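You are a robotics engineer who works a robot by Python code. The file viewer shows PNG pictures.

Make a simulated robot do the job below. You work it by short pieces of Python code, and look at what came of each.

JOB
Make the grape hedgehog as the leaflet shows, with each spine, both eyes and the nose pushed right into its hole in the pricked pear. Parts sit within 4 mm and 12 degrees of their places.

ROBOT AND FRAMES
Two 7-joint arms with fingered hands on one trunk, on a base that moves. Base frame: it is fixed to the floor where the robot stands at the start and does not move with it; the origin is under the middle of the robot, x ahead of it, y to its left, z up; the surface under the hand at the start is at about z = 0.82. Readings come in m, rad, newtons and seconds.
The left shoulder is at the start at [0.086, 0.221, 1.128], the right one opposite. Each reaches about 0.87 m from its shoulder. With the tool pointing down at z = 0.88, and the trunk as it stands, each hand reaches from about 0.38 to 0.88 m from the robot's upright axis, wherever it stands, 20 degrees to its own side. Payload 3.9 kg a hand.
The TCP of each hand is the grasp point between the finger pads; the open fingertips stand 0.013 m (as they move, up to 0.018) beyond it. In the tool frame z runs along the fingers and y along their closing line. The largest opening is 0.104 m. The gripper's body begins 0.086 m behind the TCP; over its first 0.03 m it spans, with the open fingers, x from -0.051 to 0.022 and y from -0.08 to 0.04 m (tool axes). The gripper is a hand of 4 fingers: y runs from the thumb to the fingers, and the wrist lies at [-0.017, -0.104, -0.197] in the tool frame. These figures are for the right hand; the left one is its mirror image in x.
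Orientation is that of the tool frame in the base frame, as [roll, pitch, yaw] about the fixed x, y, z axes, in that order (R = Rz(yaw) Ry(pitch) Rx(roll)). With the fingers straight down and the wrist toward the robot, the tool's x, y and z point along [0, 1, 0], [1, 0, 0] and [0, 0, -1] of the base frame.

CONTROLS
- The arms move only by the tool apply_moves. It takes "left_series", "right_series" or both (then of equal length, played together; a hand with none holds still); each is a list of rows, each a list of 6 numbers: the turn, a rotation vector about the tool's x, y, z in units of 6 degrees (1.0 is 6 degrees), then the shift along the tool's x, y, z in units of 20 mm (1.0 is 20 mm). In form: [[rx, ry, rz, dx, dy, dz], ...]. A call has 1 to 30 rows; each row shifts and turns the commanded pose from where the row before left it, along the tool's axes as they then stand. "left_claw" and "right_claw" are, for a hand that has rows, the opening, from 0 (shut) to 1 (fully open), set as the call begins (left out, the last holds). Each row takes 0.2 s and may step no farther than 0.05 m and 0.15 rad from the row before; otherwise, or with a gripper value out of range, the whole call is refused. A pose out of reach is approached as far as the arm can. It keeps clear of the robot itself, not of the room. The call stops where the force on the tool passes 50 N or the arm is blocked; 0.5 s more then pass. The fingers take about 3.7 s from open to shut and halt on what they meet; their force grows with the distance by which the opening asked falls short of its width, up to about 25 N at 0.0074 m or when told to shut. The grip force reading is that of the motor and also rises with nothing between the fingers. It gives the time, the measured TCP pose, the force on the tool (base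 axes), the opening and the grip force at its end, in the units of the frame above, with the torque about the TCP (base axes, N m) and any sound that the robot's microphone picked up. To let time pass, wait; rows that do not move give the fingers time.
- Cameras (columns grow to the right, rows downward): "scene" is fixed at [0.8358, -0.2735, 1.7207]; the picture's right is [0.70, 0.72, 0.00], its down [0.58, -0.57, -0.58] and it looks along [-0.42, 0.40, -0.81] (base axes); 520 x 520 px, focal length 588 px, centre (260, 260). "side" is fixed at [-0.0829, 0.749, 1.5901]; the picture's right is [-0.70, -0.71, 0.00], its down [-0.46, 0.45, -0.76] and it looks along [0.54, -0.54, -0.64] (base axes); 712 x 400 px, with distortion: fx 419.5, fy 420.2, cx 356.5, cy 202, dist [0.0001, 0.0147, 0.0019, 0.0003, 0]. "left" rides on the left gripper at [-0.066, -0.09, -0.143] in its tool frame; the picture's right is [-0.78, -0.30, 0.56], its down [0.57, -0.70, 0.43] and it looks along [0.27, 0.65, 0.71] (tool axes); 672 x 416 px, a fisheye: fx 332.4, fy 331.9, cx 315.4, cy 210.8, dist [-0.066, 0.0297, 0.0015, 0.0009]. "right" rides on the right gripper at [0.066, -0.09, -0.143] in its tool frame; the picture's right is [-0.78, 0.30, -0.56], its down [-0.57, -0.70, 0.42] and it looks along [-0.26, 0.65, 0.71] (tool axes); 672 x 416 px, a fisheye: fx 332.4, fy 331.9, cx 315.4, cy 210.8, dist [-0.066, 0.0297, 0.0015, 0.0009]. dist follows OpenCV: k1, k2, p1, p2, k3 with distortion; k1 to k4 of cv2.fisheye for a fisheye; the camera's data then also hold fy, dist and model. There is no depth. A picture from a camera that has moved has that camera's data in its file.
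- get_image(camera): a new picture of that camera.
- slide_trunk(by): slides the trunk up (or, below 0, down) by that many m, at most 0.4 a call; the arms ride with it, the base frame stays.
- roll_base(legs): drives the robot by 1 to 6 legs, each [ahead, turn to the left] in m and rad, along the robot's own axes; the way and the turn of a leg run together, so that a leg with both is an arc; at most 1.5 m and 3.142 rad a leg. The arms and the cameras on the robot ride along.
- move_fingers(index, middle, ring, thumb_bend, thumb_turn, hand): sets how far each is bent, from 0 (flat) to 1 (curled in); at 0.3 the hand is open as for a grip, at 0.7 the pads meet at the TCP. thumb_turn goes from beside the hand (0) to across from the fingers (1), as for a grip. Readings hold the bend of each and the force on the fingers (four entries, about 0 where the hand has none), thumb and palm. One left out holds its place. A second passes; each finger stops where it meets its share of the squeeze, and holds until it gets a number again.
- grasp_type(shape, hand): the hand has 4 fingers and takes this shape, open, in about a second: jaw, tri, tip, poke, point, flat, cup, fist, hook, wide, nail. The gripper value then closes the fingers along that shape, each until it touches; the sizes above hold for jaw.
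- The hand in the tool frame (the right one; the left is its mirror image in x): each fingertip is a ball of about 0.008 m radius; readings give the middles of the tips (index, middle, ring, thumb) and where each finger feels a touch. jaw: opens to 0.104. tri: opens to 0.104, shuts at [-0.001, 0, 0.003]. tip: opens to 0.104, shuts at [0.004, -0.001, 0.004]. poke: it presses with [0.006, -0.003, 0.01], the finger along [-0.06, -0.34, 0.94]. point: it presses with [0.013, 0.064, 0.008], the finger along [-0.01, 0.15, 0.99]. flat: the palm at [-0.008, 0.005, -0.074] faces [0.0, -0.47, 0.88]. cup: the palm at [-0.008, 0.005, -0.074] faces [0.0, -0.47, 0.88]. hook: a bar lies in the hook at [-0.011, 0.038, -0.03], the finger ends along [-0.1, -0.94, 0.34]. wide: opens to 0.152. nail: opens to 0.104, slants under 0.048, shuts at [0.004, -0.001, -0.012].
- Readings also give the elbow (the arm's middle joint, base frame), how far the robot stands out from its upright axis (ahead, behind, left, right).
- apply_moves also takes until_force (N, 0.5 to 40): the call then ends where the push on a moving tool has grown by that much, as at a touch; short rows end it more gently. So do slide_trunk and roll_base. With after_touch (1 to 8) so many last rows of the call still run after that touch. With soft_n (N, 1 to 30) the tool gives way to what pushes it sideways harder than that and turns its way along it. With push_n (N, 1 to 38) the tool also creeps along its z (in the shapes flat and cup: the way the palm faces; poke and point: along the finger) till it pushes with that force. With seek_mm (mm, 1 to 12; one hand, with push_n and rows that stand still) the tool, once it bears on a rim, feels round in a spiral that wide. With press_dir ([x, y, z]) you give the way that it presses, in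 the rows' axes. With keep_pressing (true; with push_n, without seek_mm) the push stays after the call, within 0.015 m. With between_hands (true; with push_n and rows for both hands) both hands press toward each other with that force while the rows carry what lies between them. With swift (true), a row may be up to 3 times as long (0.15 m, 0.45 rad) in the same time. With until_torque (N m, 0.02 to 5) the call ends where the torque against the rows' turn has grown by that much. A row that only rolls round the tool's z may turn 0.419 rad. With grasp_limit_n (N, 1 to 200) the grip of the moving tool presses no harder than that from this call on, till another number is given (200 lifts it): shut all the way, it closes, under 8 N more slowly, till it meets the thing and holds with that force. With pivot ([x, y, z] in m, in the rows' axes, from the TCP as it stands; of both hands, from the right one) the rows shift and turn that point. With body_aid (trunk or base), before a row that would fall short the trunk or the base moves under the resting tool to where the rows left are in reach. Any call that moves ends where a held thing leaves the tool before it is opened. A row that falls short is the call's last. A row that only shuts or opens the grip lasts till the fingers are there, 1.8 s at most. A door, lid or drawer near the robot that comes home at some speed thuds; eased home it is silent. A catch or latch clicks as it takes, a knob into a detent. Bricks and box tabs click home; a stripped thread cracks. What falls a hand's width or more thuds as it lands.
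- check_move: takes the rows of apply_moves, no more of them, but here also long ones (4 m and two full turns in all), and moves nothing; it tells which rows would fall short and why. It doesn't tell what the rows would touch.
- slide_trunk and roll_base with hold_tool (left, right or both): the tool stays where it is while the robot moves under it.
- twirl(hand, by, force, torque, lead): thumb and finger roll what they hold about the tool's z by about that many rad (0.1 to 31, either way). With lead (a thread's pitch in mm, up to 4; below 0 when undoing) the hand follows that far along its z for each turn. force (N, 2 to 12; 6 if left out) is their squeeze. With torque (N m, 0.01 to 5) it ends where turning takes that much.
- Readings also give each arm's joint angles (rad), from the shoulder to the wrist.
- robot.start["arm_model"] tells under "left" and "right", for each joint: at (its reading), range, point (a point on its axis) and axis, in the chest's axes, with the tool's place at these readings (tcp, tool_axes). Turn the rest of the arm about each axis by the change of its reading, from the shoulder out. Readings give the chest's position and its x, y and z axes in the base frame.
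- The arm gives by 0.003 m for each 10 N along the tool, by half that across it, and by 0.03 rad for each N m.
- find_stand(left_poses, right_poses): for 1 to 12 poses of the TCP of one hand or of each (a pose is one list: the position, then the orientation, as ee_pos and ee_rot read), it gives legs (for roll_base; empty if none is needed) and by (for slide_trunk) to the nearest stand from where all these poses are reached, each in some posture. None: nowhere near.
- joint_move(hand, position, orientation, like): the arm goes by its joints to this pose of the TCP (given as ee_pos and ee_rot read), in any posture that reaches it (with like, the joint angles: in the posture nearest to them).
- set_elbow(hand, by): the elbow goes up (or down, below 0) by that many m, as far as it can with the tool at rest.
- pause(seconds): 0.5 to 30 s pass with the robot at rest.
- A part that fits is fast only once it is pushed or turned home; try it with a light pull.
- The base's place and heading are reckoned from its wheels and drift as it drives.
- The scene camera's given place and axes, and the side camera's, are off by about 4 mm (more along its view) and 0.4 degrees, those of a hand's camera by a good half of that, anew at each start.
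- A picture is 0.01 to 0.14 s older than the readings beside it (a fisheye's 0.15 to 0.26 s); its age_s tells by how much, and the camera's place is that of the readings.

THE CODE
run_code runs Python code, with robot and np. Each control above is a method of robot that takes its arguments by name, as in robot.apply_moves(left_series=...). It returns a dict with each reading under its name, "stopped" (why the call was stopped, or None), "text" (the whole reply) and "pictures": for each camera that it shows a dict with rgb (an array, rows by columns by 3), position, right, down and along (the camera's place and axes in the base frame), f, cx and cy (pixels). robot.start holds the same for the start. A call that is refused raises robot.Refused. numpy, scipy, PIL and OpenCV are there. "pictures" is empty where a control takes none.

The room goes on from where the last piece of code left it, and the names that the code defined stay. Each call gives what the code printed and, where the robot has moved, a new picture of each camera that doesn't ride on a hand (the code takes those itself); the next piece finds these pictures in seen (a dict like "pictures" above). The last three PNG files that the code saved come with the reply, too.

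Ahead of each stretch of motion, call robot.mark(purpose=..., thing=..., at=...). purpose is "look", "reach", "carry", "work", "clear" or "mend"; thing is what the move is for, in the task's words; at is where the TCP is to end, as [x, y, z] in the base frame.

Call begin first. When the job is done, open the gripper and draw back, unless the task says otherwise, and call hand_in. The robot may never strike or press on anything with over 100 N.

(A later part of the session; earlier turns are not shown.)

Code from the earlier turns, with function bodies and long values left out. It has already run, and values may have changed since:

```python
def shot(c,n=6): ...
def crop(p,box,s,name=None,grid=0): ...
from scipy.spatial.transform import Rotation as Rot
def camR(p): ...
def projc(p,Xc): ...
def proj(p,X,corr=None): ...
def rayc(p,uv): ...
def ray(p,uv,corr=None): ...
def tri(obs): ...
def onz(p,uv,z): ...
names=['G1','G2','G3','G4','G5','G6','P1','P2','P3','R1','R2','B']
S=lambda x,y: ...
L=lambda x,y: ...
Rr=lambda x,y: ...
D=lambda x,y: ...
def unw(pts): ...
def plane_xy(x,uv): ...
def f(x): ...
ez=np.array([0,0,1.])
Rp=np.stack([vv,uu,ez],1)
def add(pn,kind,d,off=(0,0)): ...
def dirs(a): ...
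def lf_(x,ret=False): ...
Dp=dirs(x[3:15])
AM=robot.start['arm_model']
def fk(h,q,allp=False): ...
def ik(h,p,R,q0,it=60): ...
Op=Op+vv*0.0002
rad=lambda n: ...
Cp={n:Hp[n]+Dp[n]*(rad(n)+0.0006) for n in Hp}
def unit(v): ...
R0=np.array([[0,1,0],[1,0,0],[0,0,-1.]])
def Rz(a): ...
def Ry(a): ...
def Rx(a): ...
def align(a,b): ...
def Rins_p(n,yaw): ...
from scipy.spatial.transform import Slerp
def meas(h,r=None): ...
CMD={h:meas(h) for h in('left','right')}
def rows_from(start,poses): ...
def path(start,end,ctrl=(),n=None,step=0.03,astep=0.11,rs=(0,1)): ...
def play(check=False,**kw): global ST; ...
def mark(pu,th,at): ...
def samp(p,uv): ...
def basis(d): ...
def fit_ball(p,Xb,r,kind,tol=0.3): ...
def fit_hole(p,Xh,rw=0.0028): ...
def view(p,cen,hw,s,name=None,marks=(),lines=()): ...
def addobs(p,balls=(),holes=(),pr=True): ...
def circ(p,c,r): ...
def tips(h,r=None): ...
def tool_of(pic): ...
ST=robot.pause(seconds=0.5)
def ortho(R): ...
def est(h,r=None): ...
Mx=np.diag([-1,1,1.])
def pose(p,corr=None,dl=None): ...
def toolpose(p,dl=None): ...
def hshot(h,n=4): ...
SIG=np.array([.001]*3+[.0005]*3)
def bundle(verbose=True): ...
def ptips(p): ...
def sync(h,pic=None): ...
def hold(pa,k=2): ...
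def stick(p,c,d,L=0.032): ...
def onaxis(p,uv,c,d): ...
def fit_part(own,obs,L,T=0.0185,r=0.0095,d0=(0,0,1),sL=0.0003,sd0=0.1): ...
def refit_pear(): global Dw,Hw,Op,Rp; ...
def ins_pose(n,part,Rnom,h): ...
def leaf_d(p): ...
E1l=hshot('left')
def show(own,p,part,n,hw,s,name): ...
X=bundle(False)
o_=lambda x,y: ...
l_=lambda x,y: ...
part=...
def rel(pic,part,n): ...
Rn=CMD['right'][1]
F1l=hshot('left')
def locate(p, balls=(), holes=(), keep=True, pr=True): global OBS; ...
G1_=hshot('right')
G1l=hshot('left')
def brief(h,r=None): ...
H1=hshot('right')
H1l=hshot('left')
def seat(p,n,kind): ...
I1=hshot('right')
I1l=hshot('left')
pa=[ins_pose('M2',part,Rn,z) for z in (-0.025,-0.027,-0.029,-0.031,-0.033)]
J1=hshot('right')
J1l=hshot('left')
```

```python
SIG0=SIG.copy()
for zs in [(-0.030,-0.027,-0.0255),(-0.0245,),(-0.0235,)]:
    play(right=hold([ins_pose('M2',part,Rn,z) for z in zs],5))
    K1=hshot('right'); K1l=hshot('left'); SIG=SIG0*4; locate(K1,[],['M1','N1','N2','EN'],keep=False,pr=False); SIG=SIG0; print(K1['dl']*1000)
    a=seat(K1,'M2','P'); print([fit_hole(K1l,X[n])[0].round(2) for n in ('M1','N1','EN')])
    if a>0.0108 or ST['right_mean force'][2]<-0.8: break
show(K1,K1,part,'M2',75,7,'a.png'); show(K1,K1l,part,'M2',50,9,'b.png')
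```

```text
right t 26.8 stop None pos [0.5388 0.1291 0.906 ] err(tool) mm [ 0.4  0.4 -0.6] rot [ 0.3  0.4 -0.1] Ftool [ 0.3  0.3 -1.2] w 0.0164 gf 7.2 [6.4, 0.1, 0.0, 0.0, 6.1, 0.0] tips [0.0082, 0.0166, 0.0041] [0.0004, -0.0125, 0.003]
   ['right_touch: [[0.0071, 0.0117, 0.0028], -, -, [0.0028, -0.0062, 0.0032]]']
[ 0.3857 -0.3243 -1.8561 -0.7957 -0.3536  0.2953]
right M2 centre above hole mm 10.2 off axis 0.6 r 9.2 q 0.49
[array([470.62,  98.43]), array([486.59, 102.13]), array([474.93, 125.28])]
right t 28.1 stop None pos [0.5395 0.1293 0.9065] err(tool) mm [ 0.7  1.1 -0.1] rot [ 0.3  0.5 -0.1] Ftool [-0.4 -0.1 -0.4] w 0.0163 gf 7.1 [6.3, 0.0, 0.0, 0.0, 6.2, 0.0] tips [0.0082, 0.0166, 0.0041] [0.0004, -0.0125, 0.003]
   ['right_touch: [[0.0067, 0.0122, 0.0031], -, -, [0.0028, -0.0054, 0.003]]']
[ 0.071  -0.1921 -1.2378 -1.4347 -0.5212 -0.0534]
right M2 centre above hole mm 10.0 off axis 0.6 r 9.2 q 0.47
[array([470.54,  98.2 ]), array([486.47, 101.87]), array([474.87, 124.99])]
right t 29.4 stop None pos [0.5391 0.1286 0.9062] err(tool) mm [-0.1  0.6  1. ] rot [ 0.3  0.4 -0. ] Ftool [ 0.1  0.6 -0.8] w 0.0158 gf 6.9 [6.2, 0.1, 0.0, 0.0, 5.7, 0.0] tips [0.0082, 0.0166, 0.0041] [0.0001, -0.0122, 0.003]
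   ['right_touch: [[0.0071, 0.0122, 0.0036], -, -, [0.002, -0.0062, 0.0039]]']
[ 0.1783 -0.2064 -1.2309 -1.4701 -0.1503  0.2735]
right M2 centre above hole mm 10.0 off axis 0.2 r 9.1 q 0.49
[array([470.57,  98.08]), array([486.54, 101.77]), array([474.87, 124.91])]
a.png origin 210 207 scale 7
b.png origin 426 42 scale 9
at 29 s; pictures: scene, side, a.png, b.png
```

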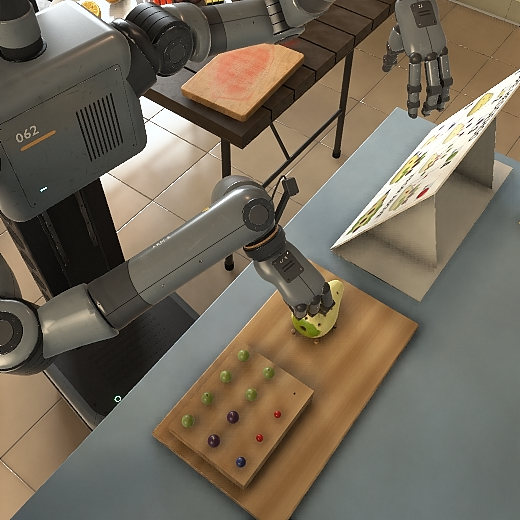

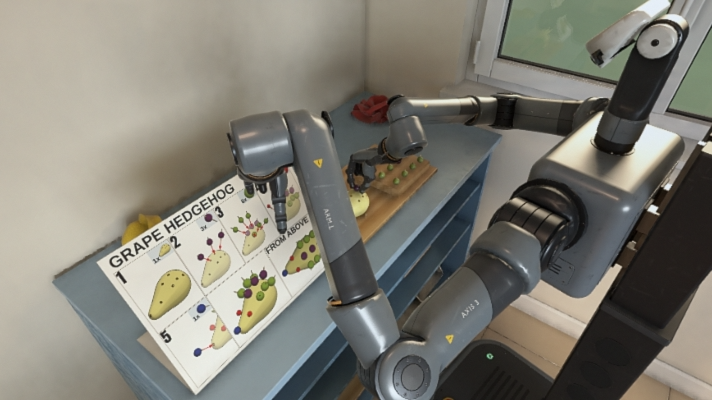

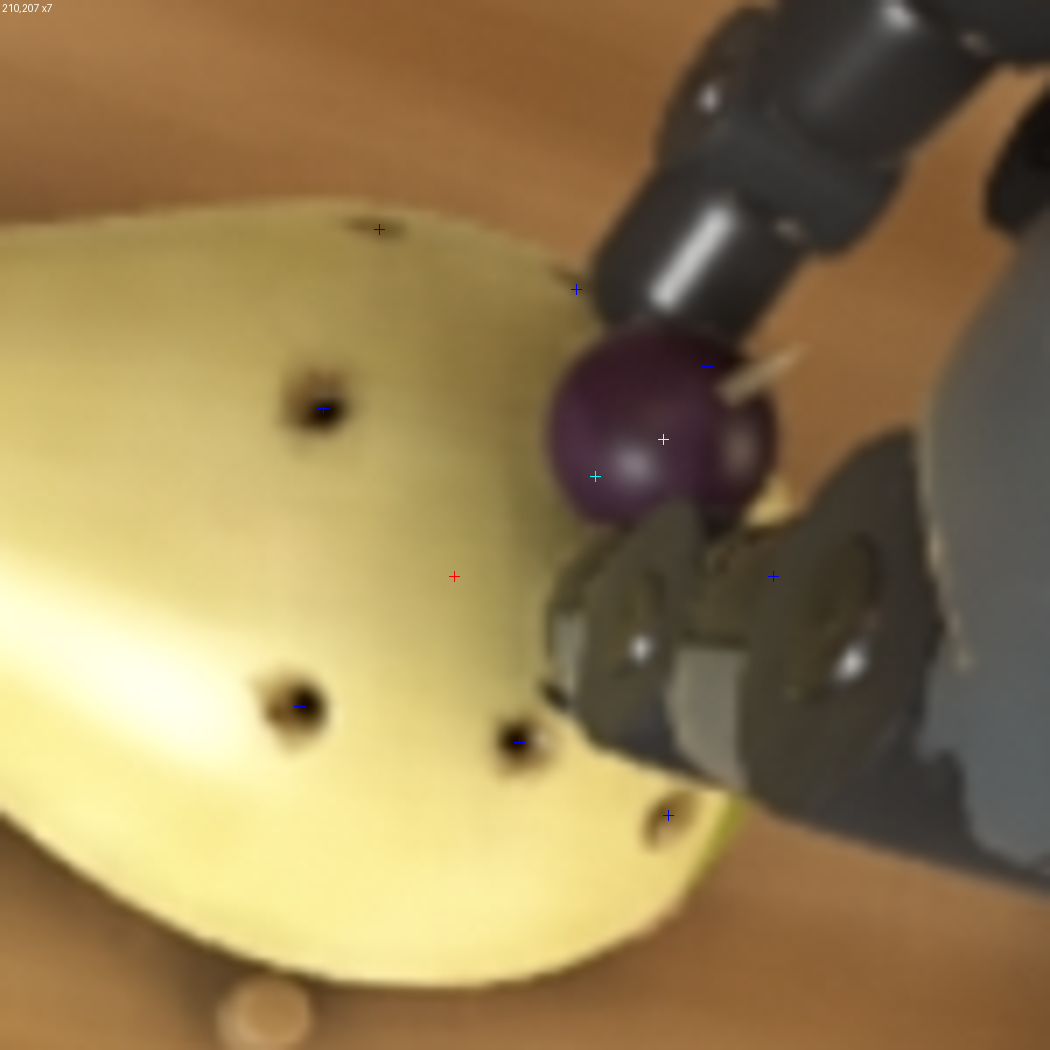

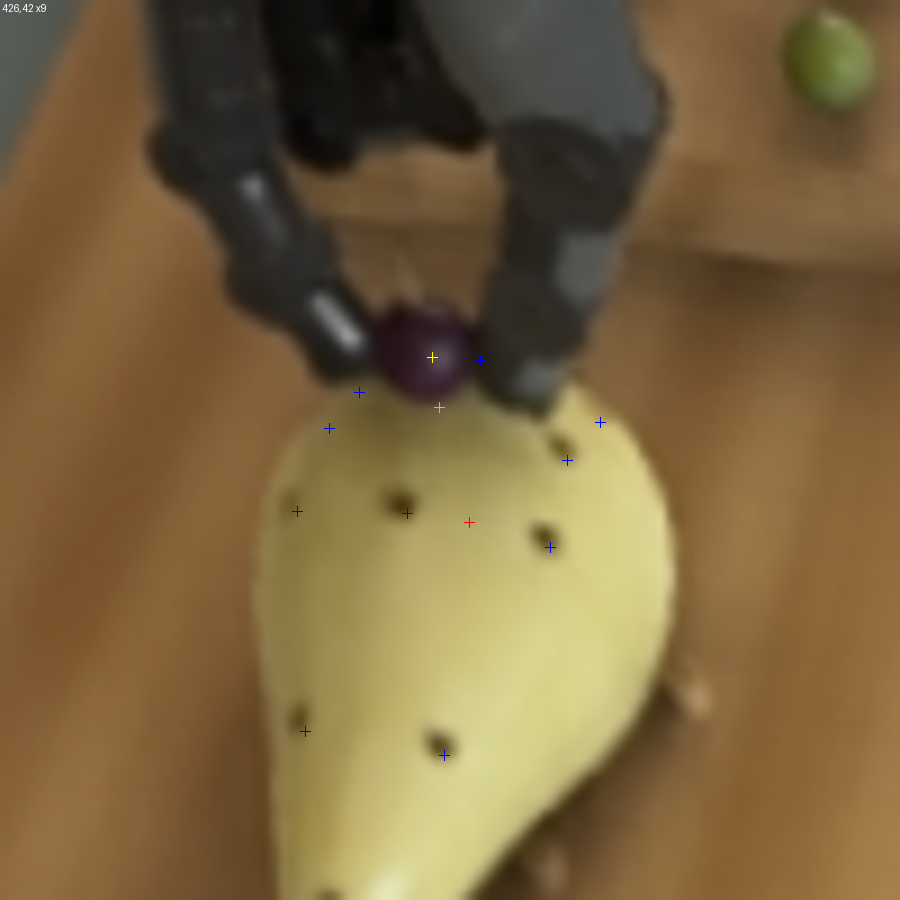

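```python
for zs in [(-0.0225,),(-0.0215,),(-0.0205,)]:
    play(right=hold([ins_pose('M2',part,Rn,z) for z in zs],6))
    K1=hshot('right'); K1l=hshot('left'); SIG=SIG0*4; locate(K1,[],['M1','N1','N2','EN'],keep=False,pr=False); SIG=SIG0; print(K1['dl']*1000)
    a=seat(K1,'M2','P'); hh=[fit_hole(K1l,X[n])[0].round(2) for n in ('M1','N1','EN')]; print(hh)
    if a>0.011 or ST['right_mean force'][2]<-0.8 or hh[0][1]<97.3: break
show(K1,K1,part,'M2',75,7,'a.png'); show(K1,K1l,part,'M2',50,9,'b.png')
```

```text
right t 30.9 stop None pos [0.5389 0.1286 0.9086] err(tool) mm [ 0.3  0.4 -0.3] rot [ 0.2  0.5 -0. ] Ftool [ 0.1  0.  -0.1] w 0.0156 gf 7.4 [6.0, 0.1, 0.0, 0.0, 5.9, 0.1] tips [0.0082, 0.0166, 0.0041] [0.0001, -0.0122, 0.003]
   ['right_touch: [[0.0069, 0.0119, 0.0031], -, -, [0.0017, -0.0061, 0.0036]]']
[-0.1903 -0.2412 -1.06   -1.1413 -0.1729 -1.0615]
right M2 centre above hole mm 10.7 off axis 0.2 r 9.3 q 0.51
[array([470.5 ,  97.87]), array([486.54, 101.71]), array([474.82, 124.87])]
right t 32.4 stop None pos [0.54   0.1279 0.9079] err(tool) mm [-0.4  1.5  1.3] rot [ 0.3  0.4 -0.1] Ftool [ 0.1 -0.1  0.2] w 0.0156 gf 7.7 [5.9, 0.0, 0.1, 0.1, 6.2, 0.0] tips [0.0082, 0.0166, 0.0041] [0.0001, -0.0122, 0.003]
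   ['right_touch: [[0.0067, 0.0117, 0.0025], -, -, [0.0019, -0.006, 0.0028]]']
[ 0.3405 -0.2374 -1.4574 -1.3917  0.1463  0.2488]
right M2 centre above hole mm 12.2 off axis 0.0 r 9.2 q 0.5
[array([470.46,  97.85]), array([486.52, 101.67]), array([474.81, 124.86])]
a.png origin 210 207 scale 7
b.png origin 425 41 scale 9
at 32 s; pictures: scene, side, a.png, b.png
```

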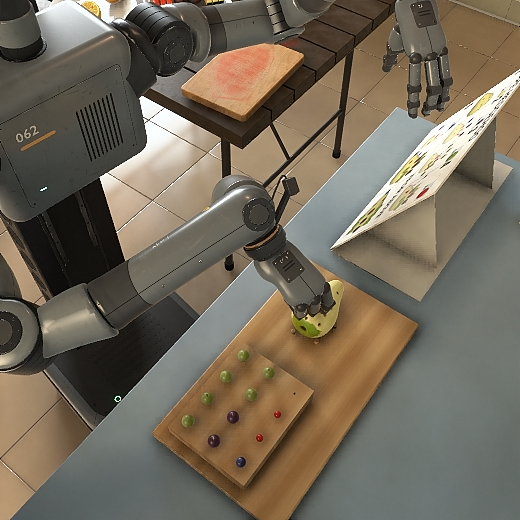

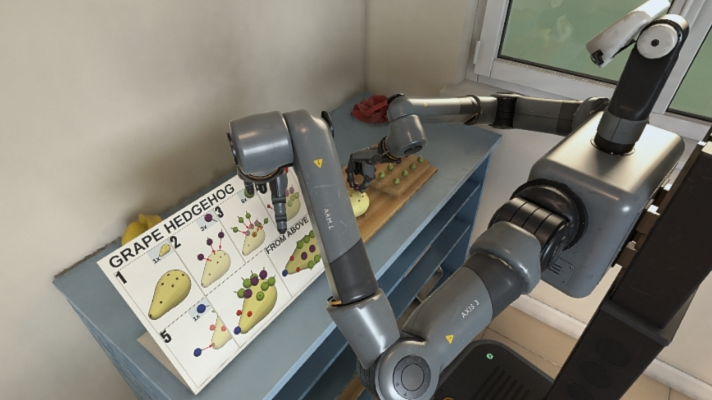

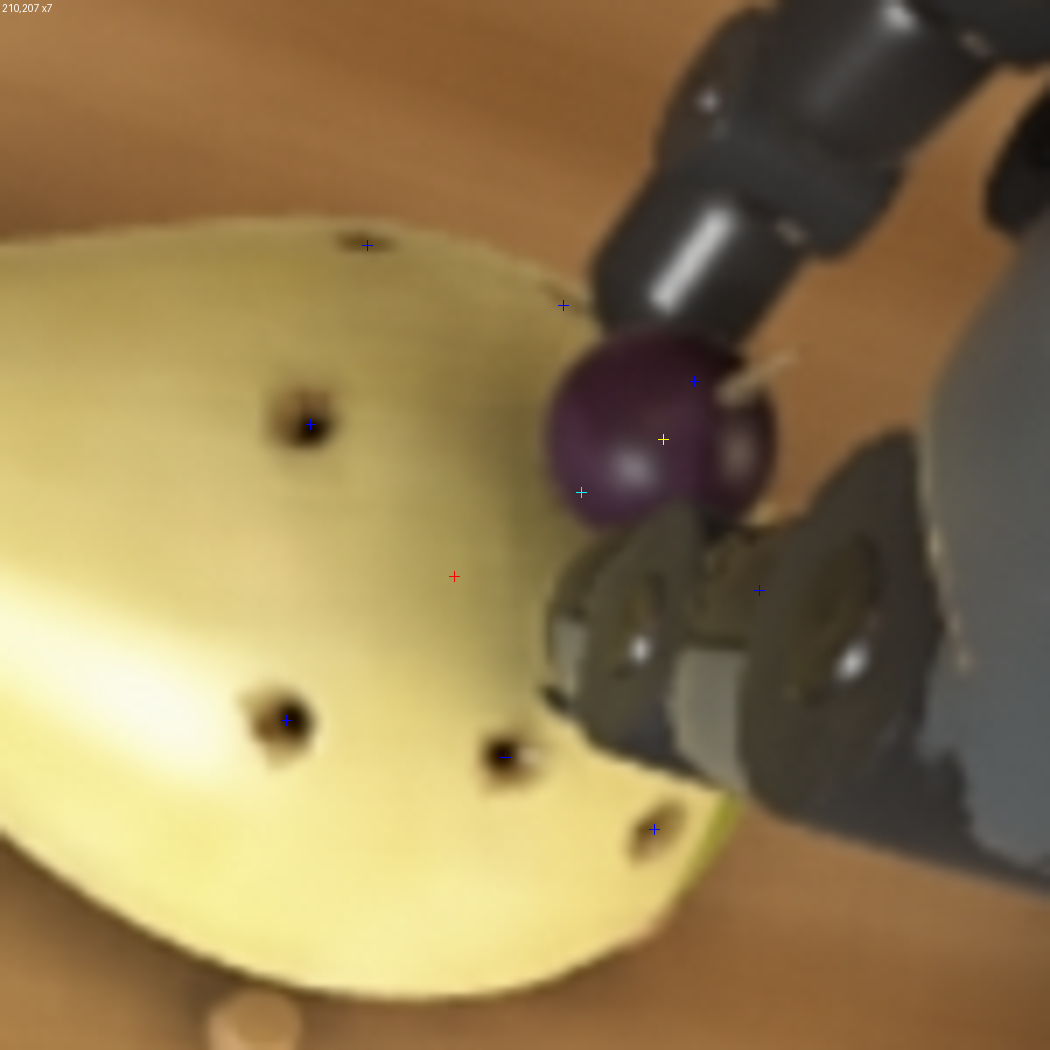

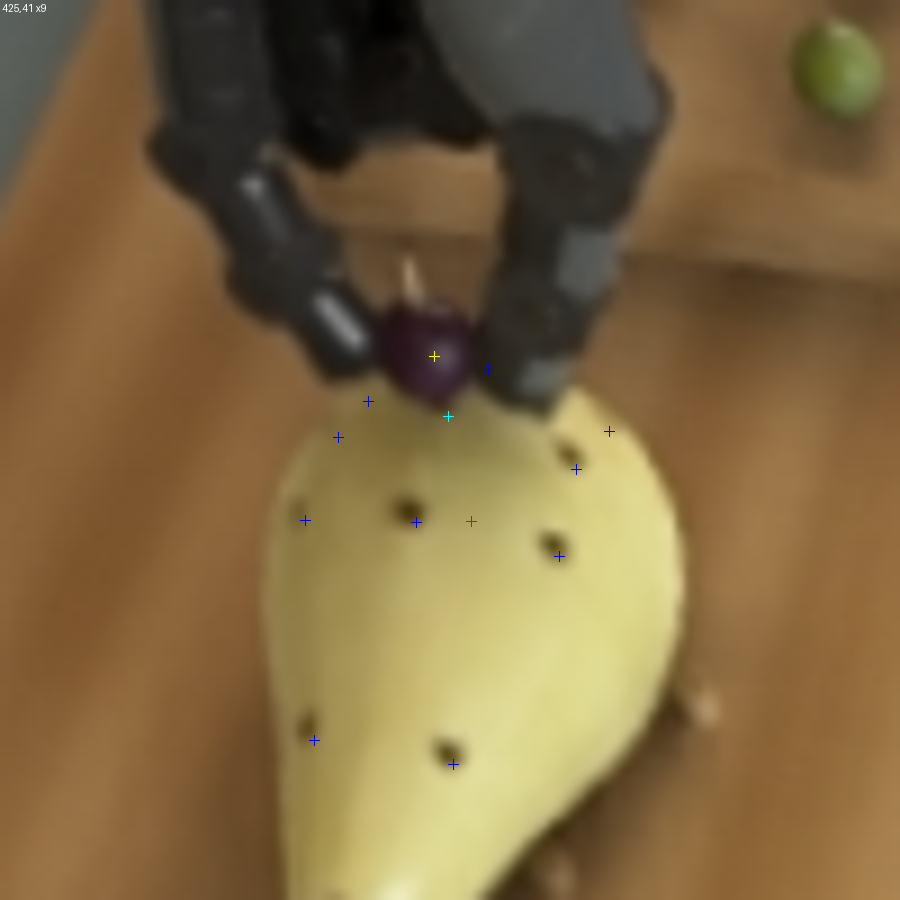

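```python
play(right=hold([ins_pose('M2',part,Rn,z) for z in (-0.024,-0.026,-0.0275)],2),until_force=5)
p0,R_=CMD['right']; D_=Dw['M2']
p1=p0+R_@[0,0.002,0]
mark('clear','purple grape spine',p1+D_*0.036)
play(right=[(p0+D_*0.0005,R_),(p0+D_*0.001+R_@[0,0.001,0],R_),(p1+D_*0.002,R_)]+[(p1+D_*z,R_) for z in (0.008,0.02,0.036)],right_claw=0.32)
L1=hshot('right'); L1l=hshot('left'); L1s=shot('scene')
locate(L1,[],['M1','N1','N2','N3','EN'],keep=False); seat(L1,'M2','P'); seat(L1s,'M2','P')
view(L1,(270,290),100,5,'a.png')
```

```text
right t 33.7 stop None pos [0.5391 0.1298 0.9045] err(tool) mm [ 0.9  0.7 -1.1] rot [ 0.2  0.5 -0.1] Ftool [ 0.5 -0.1 -3.1] w 0.0166 gf 16.2 [13.4, 0.1, 0.0, 0.0, 13.6, 0.0] tips [0.0084, 0.0161, 0.0034] [-0.001, -0.0116, 0.0018]
   ['right_touch: [[0.0066, 0.0117, 0.0024], -, -, [0.0012, -0.0056, 0.0025]]']
right t 36.2 stop None pos [0.5423 0.123  0.9394] err(tool) mm [-0.3  1.2 -0.5] rot [ 0.3  0.4 -0.1] Ftool [ 1.  -0.3 -0.5] w 0.0361 gf 0.0 [0.0, 0.0, 0.0, 0.1, 0.0, 0.1] tips [0.0092, 0.0237, 0.0042] [-0.0002, -0.0249, 0.0026]
M1 [ 0.06 -0.21] 0.22 | N1 [0.32 0.03] 0.19 | N2 [ 0.22 -0.19] 0.2 | N3 [0.54 0.06] 0.5 | EN [-0.74 -0.04] 0.15 | 
dl [ 0.1  0.1 -0.1 -1.7  1.  -1.3]
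right M2 centre above hole mm 10.0 off axis 0.0 r 9.2 q 0.94
scene M2 centre above hole mm 7.1 off axis 2.6 r 12.1 q 0.19
a.png origin 170 190 scale 5
at 36 s; pictures: scene, side, a.png
```

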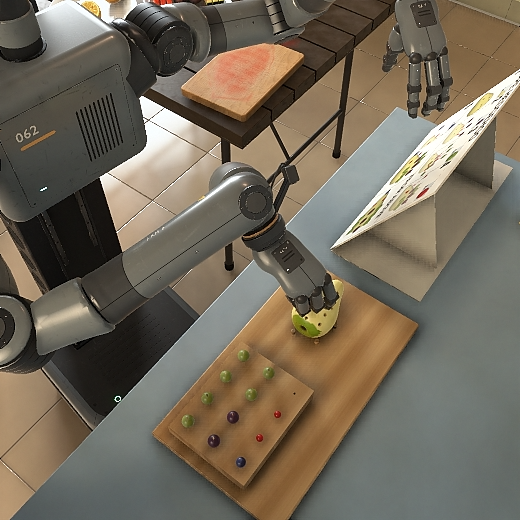

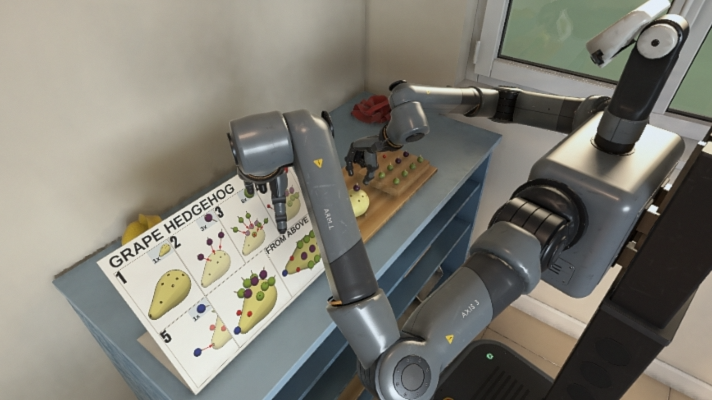

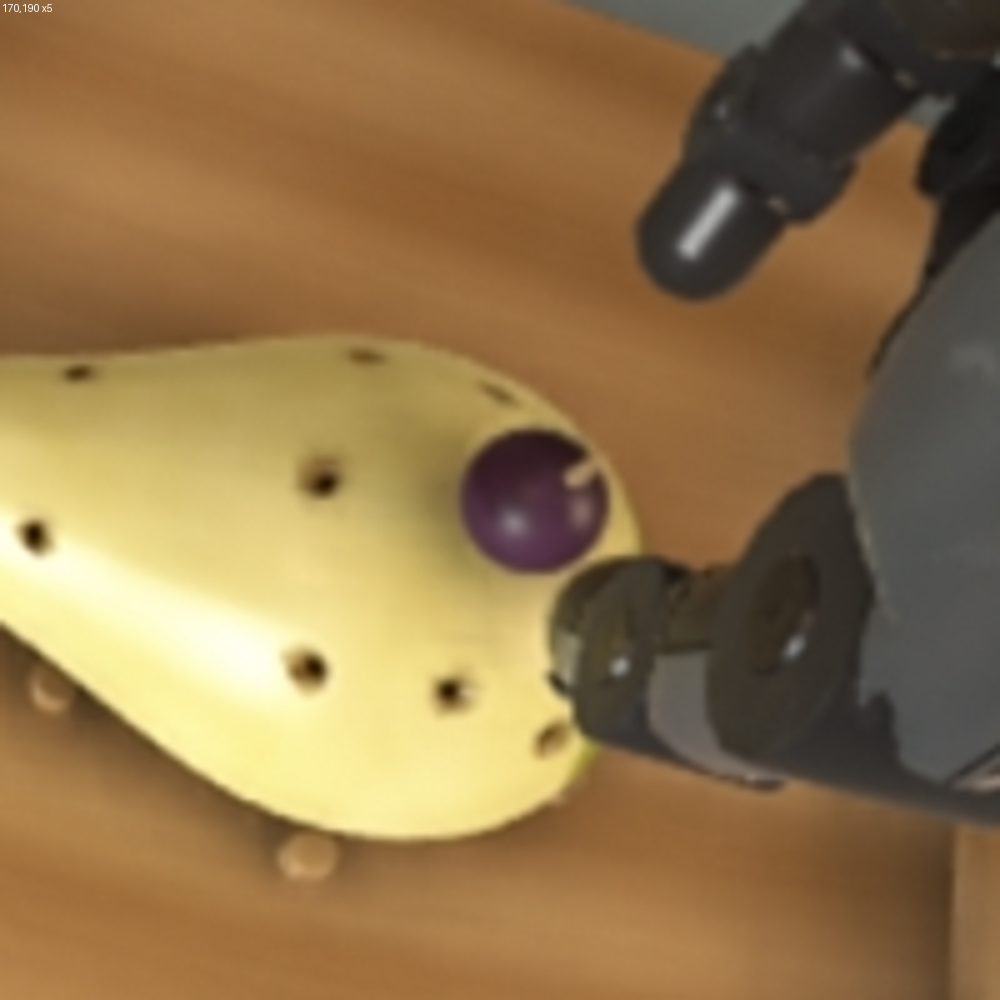

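```python
GC={'right':np.array([0.0038,0.0024,0.0036])}; GC['left']=Mx@GC['right']
def grip_R(h,beta=0,alpha=0):
    # columns: part frame (y = pinch line, z = pick) in tool axes; beta>0 leans the hand to its index side, alpha>0 to its thumb side
    R=Rz(-15)@Ry(beta)@Rx(alpha)
    return R if h=='right' else Mx@R@Mx
def hand_pts(h,op):
    A=np.array([7.8,17.3+op,3.8]); B=np.array([-0.3,-12.5-op,2.8]); o=[]
    for s_ in (0,8,16,26,38): o+=[(*(A+s_*np.array([0.1,0.55,-0.83])),7 if s_<10 else 9),(*(B+s_*np.array([0,-0.3,-0.95])),8.3 if s_<10 else 10.5)]
    o+=[(-11,-3,-42,8),(-11,12,-32,9),(-11,28,-32,10),(-33,10,-38,9),(-33,26,-36,10)]
    o=np.array(o)/1000
    if h=='left': o[:,0]*=-1
    return o
def clearance(h,n,R,placed):
    best=0.02
    for op in (0,4):
        o=hand_pts(h,op); w=Cp[n]+(o[:,:3]-GC[h])@R.T
        for m in placed:
            for c,r_ in [(Cp[m],rad(m))]+([(Cp[m]+Dp[m]*t,0.001) for t in(0.014,0.019)] if m[0] in 'MF' or m in('N1','N2','N3') else []):
                best=min(best,(np.linalg.norm(w-c,axis=1)-o[:,3]-r_).min())
    return best
def leaf_clear(h,p,R):
    sx=1 if h=='right' else -1; best=1
    for a,r_ in [((.066*sx,-.09,-.143),.035),((-.017*sx,-.104,-.197),.055),((-.017*sx,-.06,-.14),.05),((-.013*sx,0,-.09),.045),((-.025*sx,.025,-.05),.025),((.01*sx,.035,-.04),.015)]:
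        w=p+R@a; q_=w-[0.4505,0.2891,0.82]; uu_=-(q_@[-0.143,0.99,0])
        d_=leaf_d(w); top=w[2]-1.08
        best=min(best,np.linalg.norm([max(uu_,0),max(d_,top,0)])-r_)
    return best
def table(h,n,placed,yaws,betas=(0,),alpha=0):
    q0=ST[h+'_joint angles']; rg=np.array(AM[h]['range'])
    for b in betas:
        out=[]
        for yaw in yaws:
            R=Rins_p(n,yaw)@grip_R(h,b,alpha).T; Rw=Rp@R; mg=9; bad=False; lc=1
            for up in (0,0.035):
                p=Op+Rp@(Cp[n]+Dp[n]*up)-Rw@GC[h]; q,e,m=ik(h,p,Rw,q0,40); bad|=e>.002; lc=min(lc,leaf_clear(h,p,Rw))
                if m<mg: mg=m; j=np.argmin(np.minimum(q-rg[:,0],rg[:,1]-q))
            out.append(f'{yaw}:{clearance(h,n,R,placed)*1000:.1f}/{mg:.2f}j{j+1}{"!" if bad else ""}'+(f'L{lc*1000:.0f}' if lc<0.03 else ''))
        print(h,n,'b',b,'  '.join(out))
print(grip_R('right',20)[:,2],grip_R('right',0,10)[:,2])
Ms=['M1','M2','M3']
table('right','M3',['M2'],[-15,0,15]); table('right','M1',['M2'],[-15,0,15,30],(0,-10))
for h in('right','left'):
    for n,pl_,ys in [('N1',[],[-60,-45,-30,30,45,60]),('N2',[],[-60,-45,-30,30,45,60]),('N2',['N1'],[-40,-35,-30,-25]),('N1',['N2'],[35,40,45]),('N3',['N2'],[-55,-50,-45,-40]),('F3',[],[-60,-45,30,45]),('F2',[],[-60,-45,-35,35,45]),('F2',['F3'],[-35,-30,-25]),('F2',['F1'],[25,30,35,40]),('F1',['F2'],[-45,-40,-35]),('F3',['F2'],[40,45,50])]:
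        print('after',pl_); table(h,n,Ms+pl_,ys,(0,20))
```

```text
[ 0.3304 -0.0885  0.9397] [-0.0449 -0.1677  0.9848]
right M3 b 0 -15:11.9/0.75j5  0:15.4/0.72j5  15:12.8/0.76j4
right M1 b 0 -15:13.1/0.21j2  0:15.5/0.34j2  15:12.0/0.45j2  30:8.4/0.54j2
right M1 b -10 -15:13.1/0.37j2  0:15.4/0.48j2  15:11.9/0.57j2  30:8.3/0.62j2
after []
right N1 b 0 -60:9.8/0.03j2  -45:7.9/0.07j2  -30:5.7/0.11j2  30:-0.6/0.44j2  45:3.0/0.40j5  60:7.5/0.39j5
right N1 b 20 -60:10.0/0.00j2!L3  -45:8.2/0.00j2!L12  -30:5.8/0.00j2!L24  30:-0.4/0.16j2  45:3.2/0.25j2  60:7.7/0.36j2
after []
right N2 b 0 -60:6.9/0.36j6  -45:5.3/0.38j6  -30:1.2/0.42j6  30:1.1/0.04j5  45:5.5/0.00j5!  60:7.3/0.00j5!
right N2 b 20 -60:7.2/0.29j6  -45:5.3/0.31j6  -30:1.4/0.33j6  30:1.3/0.38j5  45:5.6/0.20j5  60:7.5/0.01j5
after ['N1']
right N2 b 0 -40:-2.8/0.39j6  -35:-1.2/0.41j6  -30:0.4/0.42j6  -25:-0.1/0.43j6
right N2 b 20 -40:-3.1/0.32j6  -35:-1.5/0.33j6  -30:0.1/0.33j6  -25:0.1/0.34j6
after ['N2']
right N1 b 0 35:0.5/0.45j5  40:0.5/0.43j5  45:-0.7/0.40j5
right N1 b 20 35:0.7/0.19j2  40:0.8/0.22j2  45:-0.4/0.25j2
after ['N2']
right N3 b 0 -55:-2.1/0.34j5  -50:-0.7/0.30j5  -45:0.8/0.26j5  -40:1.2/0.22j5
right N3 b 20 -55:-2.5/0.51j6  -50:-1.1/0.51j6  -45:0.4/0.50j6  -40:1.4/0.50j6
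after []
right F3 b 0 -60:10.7/0.00j5!  -45:8.3/0.00j4!  30:-2.4/0.05j7  45:0.3/0.00j7!
right F3 b 20 -60:10.5/0.00j5!  -45:8.1/0.00j5!  30:-2.8/0.11j7  45:-0.1/0.00j7!
after []
right F2 b 0 -60:7.3/0.00j5!  -45:5.7/0.00j5!  -35:3.4/0.00j5!  35:0.2/0.00j7!  45:3.0/0.00j7!
right F2 b 20 -60:7.1/0.00j5!L4  -45:5.9/0.00j5!L1  -35:3.4/0.00j5!L-2  35:-0.2/0.02j7  45:2.6/0.00j7!
after ['F3']
right F2 b 0 -35:-2.3/0.00j5!  -30:-0.7/0.00j5!  -25:0.6/0.00j5!
right F2 b 20 -35:-2.2/0.00j5!L-2  -30:-0.6/0.00j5!L-2  -25:0.6/0.00j5!L-1
after ['F1']
right F2 b 0 25:-2.1/0.15j7  30:-1.0/0.06j7  35:0.2/0.00j7!  40:-1.0/0.00j7!
right F2 b 20 25:-2.5/0.11j7  30:-1.4/0.07j7  35:-0.2/0.02j7  40:-0.9/0.00j7!
after ['F2']
right F1 b 0 -45:-0.3/0.00j2!L-55  -40:1.2/0.00j2!L-55  -35:1.1/0.00j2!L-55
right F1 b 20 -45:-0.2/0.00j2!L-55  -40:1.4/0.00j2!L-55  -35:1.1/0.00j2!L-55
after ['F2']
right F3 b 0 40:-0.8/0.00j7!  45:0.3/0.00j7!  50:0.5/0.00j7!
right F3 b 20 40:-1.2/0.00j7!  45:-0.1/0.00j7!  50:0.6/0.00j7!
after []
left N1 b 0 -60:8.8/0.00j4!  -45:7.7/0.00j4  -30:3.9/0.04j4  30:0.7/0.13j4  45:4.8/0.16j4  60:8.7/0.17j6
left N1 b 20 -60:9.1/0.07j4  -45:7.9/0.13j4  -30:4.0/0.17j4  30:0.9/0.11j6  45:5.0/0.00j6!  60:8.7/0.00j6!
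after []
left N2 b 0 -60:6.6/0.00j4  -45:3.7/0.05j4  -30:-0.4/0.11j4  30:2.8/0.27j6  45:6.7/0.20j6  60:8.0/0.08j6
left N2 b 20 -60:6.8/0.12j4  -45:3.9/0.21j4  -30:-0.2/0.30j4  30:3.0/0.00j6  45:6.7/0.00j6!  60:8.2/0.00j6!
after ['N1']
left N2 b 0 -40:-2.0/0.07j4  -35:-0.8/0.09j4  -30:-0.4/0.11j4  -25:-1.5/0.14j4
left N2 b 20 -40:-1.8/0.24j4  -35:-0.5/0.27j4  -30:-0.2/0.30j4  -25:-1.3/0.34j4
after ['N2']
left N1 b 0 35:1.9/0.14j4  40:0.4/0.15j4  45:-1.1/0.16j4
left N1 b 20 35:1.6/0.02j6  40:0.1/0.00j6!  45:-1.4/0.00j6!
after ['N2']
left N3 b 0 -55:-1.6/0.24j6  -50:-0.4/0.25j6  -45:0.8/0.26j6  -40:-0.2/0.27j6
left N3 b 20 -55:-1.4/0.40j6  -50:-0.2/0.39j6  -45:1.0/0.38j6  -40:0.1/0.36j6
after []
left F3 b 0 -60:9.6/0.15j6  -45:7.8/0.17j6  30:-1.6/0.00j6!  45:1.7/0.00j1!
left F3 b 20 -60:9.2/0.28j6  -45:7.4/0.23j6  30:-1.8/0.00j1!  45:1.7/0.00j1!
after []
left F2 b 0 -60:6.7/0.41j6  -45:4.7/0.42j6  -35:1.8/0.40j6  35:1.7/0.09j6  45:4.3/0.02j6
left F2 b 20 -60:6.4/0.51j6  -45:4.4/0.44j6  -35:1.4/0.39j6  35:1.7/0.00j6!  45:4.6/0.00j6!
after ['F3']
left F2 b 0 -35:-1.4/0.40j6  -30:-0.1/0.39j6  -25:-0.8/0.37j6
left F2 b 20 -35:-1.3/0.39j6  -30:0.0/0.36j6  -25:-1.2/0.33j6
after ['F1']
left F2 b 0 25:-0.9/0.15j6  30:0.4/0.12j6  35:-0.3/0.09j6  40:-1.9/0.06j6
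left F2 b 20 25:-1.0/0.02j6  30:0.3/0.00j6!  35:-0.2/0.00j6!  40:-1.8/0.00j6!
after ['F2']
left F1 b 0 -45:0.3/0.57j6L-55  -40:1.0/0.57j6L-51  -35:-0.2/0.57j6L-44
left F1 b 20 -45:0.4/0.65j6L-5  -40:0.6/0.63j6L6  -35:-0.6/0.60j6L16
after ['F2']
left F3 b 0 40:0.4/0.00j1!  45:1.5/0.00j1!  50:0.1/0.00j1!
left F3 b 20 40:0.4/0.00j1!  45:1.7/0.00j1!  50:0.2/0.00j1!
at 36 s; pictures: none, as the robot has not moved
```

```python
def flow(h,end,d0,l0,d1,l1,k0=0.04,k1=0.04,vmax=0.036,wmax=0.12,v0=0.008,v1=0.005,start=None,via=()):
    from scipy.special import comb
    st=start or CMD[h]; a0=st[0]+st[1]@GC[h]; b0=end[0]+end[1]@GC[h]; d0=unit(d0); d1=unit(d1); a1=a0+d0*l0; b1=b0+d1*l1
    pts=[a1,a1+d0*k0,*via,b1+d1*k1,b1]; k=len(pts)-1; t=np.linspace(0,1,200)
    B=sum(comb(k,i)*(t**i*(1-t)**(k-i))[:,None]*np.array(pts[i]) for i in range(k+1))
    C=np.r_[np.linspace(a0,a1,30)[:-1],B,np.linspace(b1,b0,30)[1:]]
    ds=np.linalg.norm(np.diff(C,axis=0),axis=1)+1e-9; s=np.r_[0,np.cumsum(ds)]
    u=np.clip((s-l0)/(s[-1]-l0-l1),0,1); u=0.6*u+0.4*(3*u*u-2*u**3)
    ang=np.linalg.norm(Rot.from_matrix(st[1].T@end[1]).as_rotvec()); sm=(s[1:]+s[:-1])/2
    v=np.minimum(vmax,np.minimum(np.sqrt(v0**2+2*0.005*sm),np.sqrt(v1**2+2*0.0035*(s[-1]-sm))))
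    T=np.r_[0,np.cumsum(np.maximum(ds/v,np.diff(u)*ang/wmax))]; n=int(np.ceil(T[-1])); tt=np.arange(1,n+1)/n*T[-1]
    sl=Slerp([0,1],Rot.from_matrix([st[1],end[1]])); out=[]
    for a in tt:
        R=sl(np.clip(np.interp(a,T,u),0,1)).as_matrix(); out.append((np.array([np.interp(a,T,C[:,j]) for j in range(3)])-R@GC[h],R))
    return out
def pick_pose(h,n,yaw,beta=0,alpha=0,up=0.0):
    R=Rp@Rz(yaw)@R0@grip_R(h,beta,alpha).T; return X[n]+ez*up-R@GC[h],R
inrack=[n for n in names if n!='P3']; placed=['M2']
THING={'P':'purple grape spine','G':'green grape spine','R':'eye','B':'nose'}
def go(h,pa,**kw):
    t=play(**{h:pa},check=True)
    if not t.startswith('every'): print(t); raise RuntimeError('not in reach')
    return play(**{h:pa},**kw)
def visible(p,n):
    uv=proj(p,X[n])[0]; return 12<uv[0]<660 and 12<uv[1]<404
def at_rack(h,n):
    p=hshot(h); tp,tR=toolpose(p); o=pose(p)[1]; hp=hand_pts(h,7); w=tp+hp[:,:3]@tR.T; bs=[]
    w=np.r_[w,[tp+tR@[0,-0.035,-0.05],tp+tR@[0,-0.03,-0.08]]]; rr_=np.r_[hp[:,3],.02,.028]
    for m in inrack:
        v=unit(X[m]-o)
        if visible(p,m) and (m==n or (np.linalg.norm(np.cross(w-o,v),axis=1)-rr_).min()>0.006): bs.append(m)
    locate(p,bs,[])
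    tp,tR=toolpose(p); f=fit_ball(p,X[n],rad(n),n[0]); o,v=ray(p,f[0]); Xe=o+v*((X[n]-o)@v)
    print('part in tool - GC (mm)',((tR.T@(Xe-tp)-GC[h])*1000).round(1))
    view(p,proj(p,tp+tR@GC[h])[0],90,5,'a.png',lines=[(circ(p,X[n],rad(n)),'cyan')],marks=[(proj(p,tp+tR@GC[h])[0],'yellow')])
    p['Xe']=Xe; return p
sync('right')
end=pick_pose('right','P1',15,up=0.005)
pa=flow('right',end,Dw['M2'],0,ez,0.03,k0=0.01,k1=0.05); print(len(pa),[round(p[0][2],3) for p in pa])
mark('reach',THING['P'],end[0]-ez*0.005)
go('right',hold(pa),right_claw=0.30)
Q=at_rack('right','P1')
```

```text
14 [np.float64(0.943), np.float64(0.945), np.float64(0.946), np.float64(0.947), np.float64(0.946), np.float64(0.945), np.float64(0.941), np.float64(0.936), np.float64(0.929), np.float64(0.919), np.float64(0.905), np.float64(0.892), np.float64(0.883), np.float64(0.877)]
right t 39.4 stop None pos [ 0.579  -0.0849  0.8773] err(tool) mm [ 0.4  0.3 -0.4] rot [-0.  -0.  -0.1] Ftool [ 0.1 -0.1  0.3] w 0.0321 gf 0.0 [0.0, 0.1, 0.0, 0.0, 0.0, 0.1] tips [0.0087, 0.0217, 0.0037] [-0.0001, -0.0243, 0.003]
G1 [-0.08  0.12] 9.51 1.0 | G2 [ 0.1  -0.06] 9.5 1.0 | G3 [-0.12  0.07] 9.48 0.97 | G4 [ 0.23 -0.11] 9.37 0.83 | G5 [ 0.04 -0.05] 9.48 0.83 | G6 [0.11 0.1 ] 9.45 0.96 | P1 [0.   0.03] 9.22 0.9 | R1 [-0.03 -0.14] 5.13 1.0 | 
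dl [ 0.   0.  -0.2 -1.5  0.5 -1. ]
part in tool - GC (mm) [-1.1  1.1  4.4]
a.png origin 214 180 scale 5
at 39 s; pictures: scene, side, a.png
```

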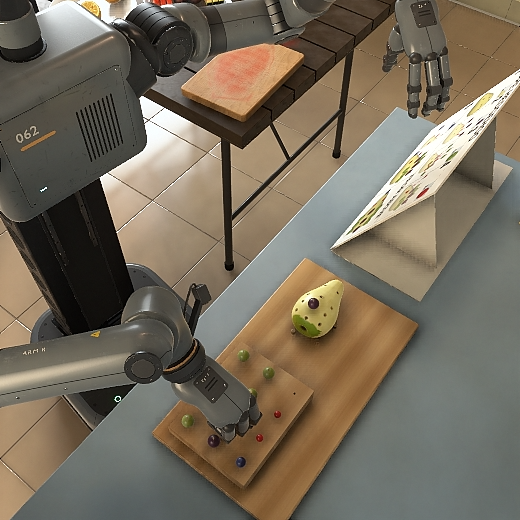

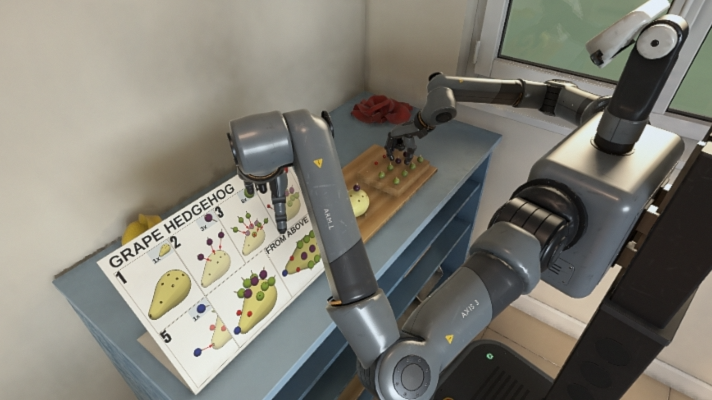

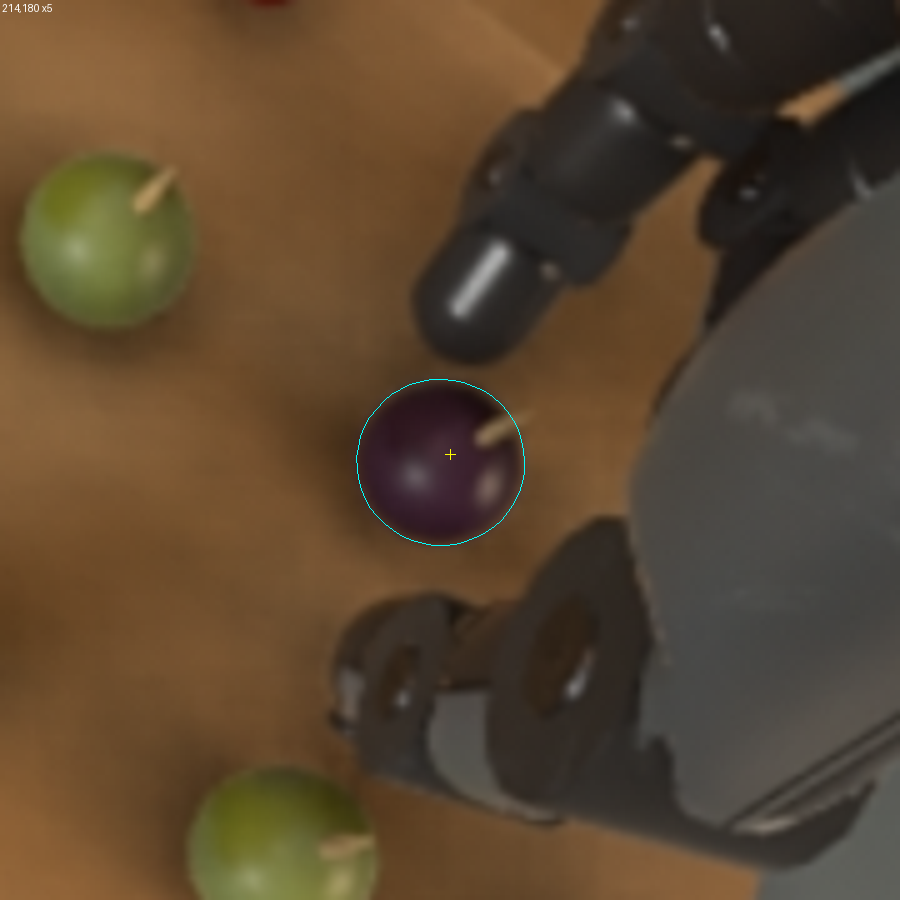

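```python
OFF={'right':np.array([-0.0012,0.0004,-0.0007]),'left':np.zeros(3)}
_est=est
def est(h,r=None):
    p,R=_est(h,r); return p+OFF[h],R
def grab(h,p,up=0.0004,lim=10):
    sync(h,p); R=CMD[h][1]; t=p['Xe']+ez*up-R@GC[h]
    play(**{h:[(t,R)]})
    play(**{h:[(t,R)]*2,h+'_claw':0},grasp_limit_n=lim)
    ft=np.array(ST[h+'_fingertips']); mid=(ft[0]+ft[3])/2
    assert min(ST[h+'_finger forces'][0],ST[h+'_finger forces'][4])>1.0
    return mid,R.T@(-ez)
def carry(h,n,part,Rnom,thing,hov=0.008,l0=0.04,l1=0.012,k0=0.05,k1=0.04,**kw):
    end=ins_pose(n,part,Rnom,hov); pa=flow(h,end,ez,l0,Dw[n],l1,k0=k0,k1=k1,v0=0.005,**kw)
    c,d,L=part; print(len(pa),'tip z',[round((p+R@(c+d*L))[2],3).item() for p,R in pa])
    mark('carry',thing,end[0]); go(h,hold(pa))
c_,d_=grab('right',Q); part=(c_,d_,0.0345)
Rn=Rp@Rins_p('M3',5)@grip_R('right').T
carry('right','M3',part,Rn,THING['P']); inrack.remove('P1')
E=hshot('right'); El=hshot('left')
show(E,E,part,'M3',75,7,'a.png'); show(E,El,part,'M3',50,9,'b.png')
```

```text
right t 40.1 stop None pos [ 0.5784 -0.0863  0.8726] err(tool) mm [-0.9 -0.5 -0.2] rot [-0. -0. -0.] Ftool [-0.2  0.3 -1.1] w 0.0322 gf 0.0 [0.1, 0.0, 0.1, 0.0, 0.8, 0.1] tips [0.0087, 0.0217, 0.0037] [-0.0001, -0.0243, 0.003]
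   ['right_touch: [-, -, -, [0.0043, -0.0277, 0.0138]]']
right t 42.4 stop None pos [ 0.5785 -0.0864  0.8725] err(tool) mm [-0.9 -0.5 -0.1] rot [-0. -0. -0.] Ftool [ 0.  -0.1 -1.2] w 0.0174 gf 10.1 [8.1, 0.0, 0.1, 0.0, 8.4, 0.1] tips [0.0084, 0.0166, 0.0038] [-0.0015, -0.0114, 0.0023]
   ['right_touch: [[0.0066, 0.012, 0.0029], -, -, [0.0014, -0.0063, 0.0033]]']
14 tip z [0.842, 0.853, 0.87, 0.889, 0.904, 0.911, 0.914, 0.915, 0.914, 0.912, 0.907, 0.902, 0.895, 0.891]
right t 45.7 stop None pos [0.5471 0.079  0.9152] err(tool) mm [-0.8  0.4 -0.3] rot [-0.1 -0.4  0. ] Ftool [-0.1 -0.   0.1] w 0.0167 gf 10.0 [8.2, 0.0, 0.0, 0.0, 8.3, 0.0] tips [0.0084, 0.0166, 0.0038] [0.0, -0.0124, 0.0022]
   ['right_touch: [[0.0074, 0.0125, 0.0026], -, -, [0.0027, -0.0064, 0.0028]]']
a.png origin 211 205 scale 7
b.png origin 429 17 scale 9
at 46 s; pictures: scene, side, a.png, b.png
```

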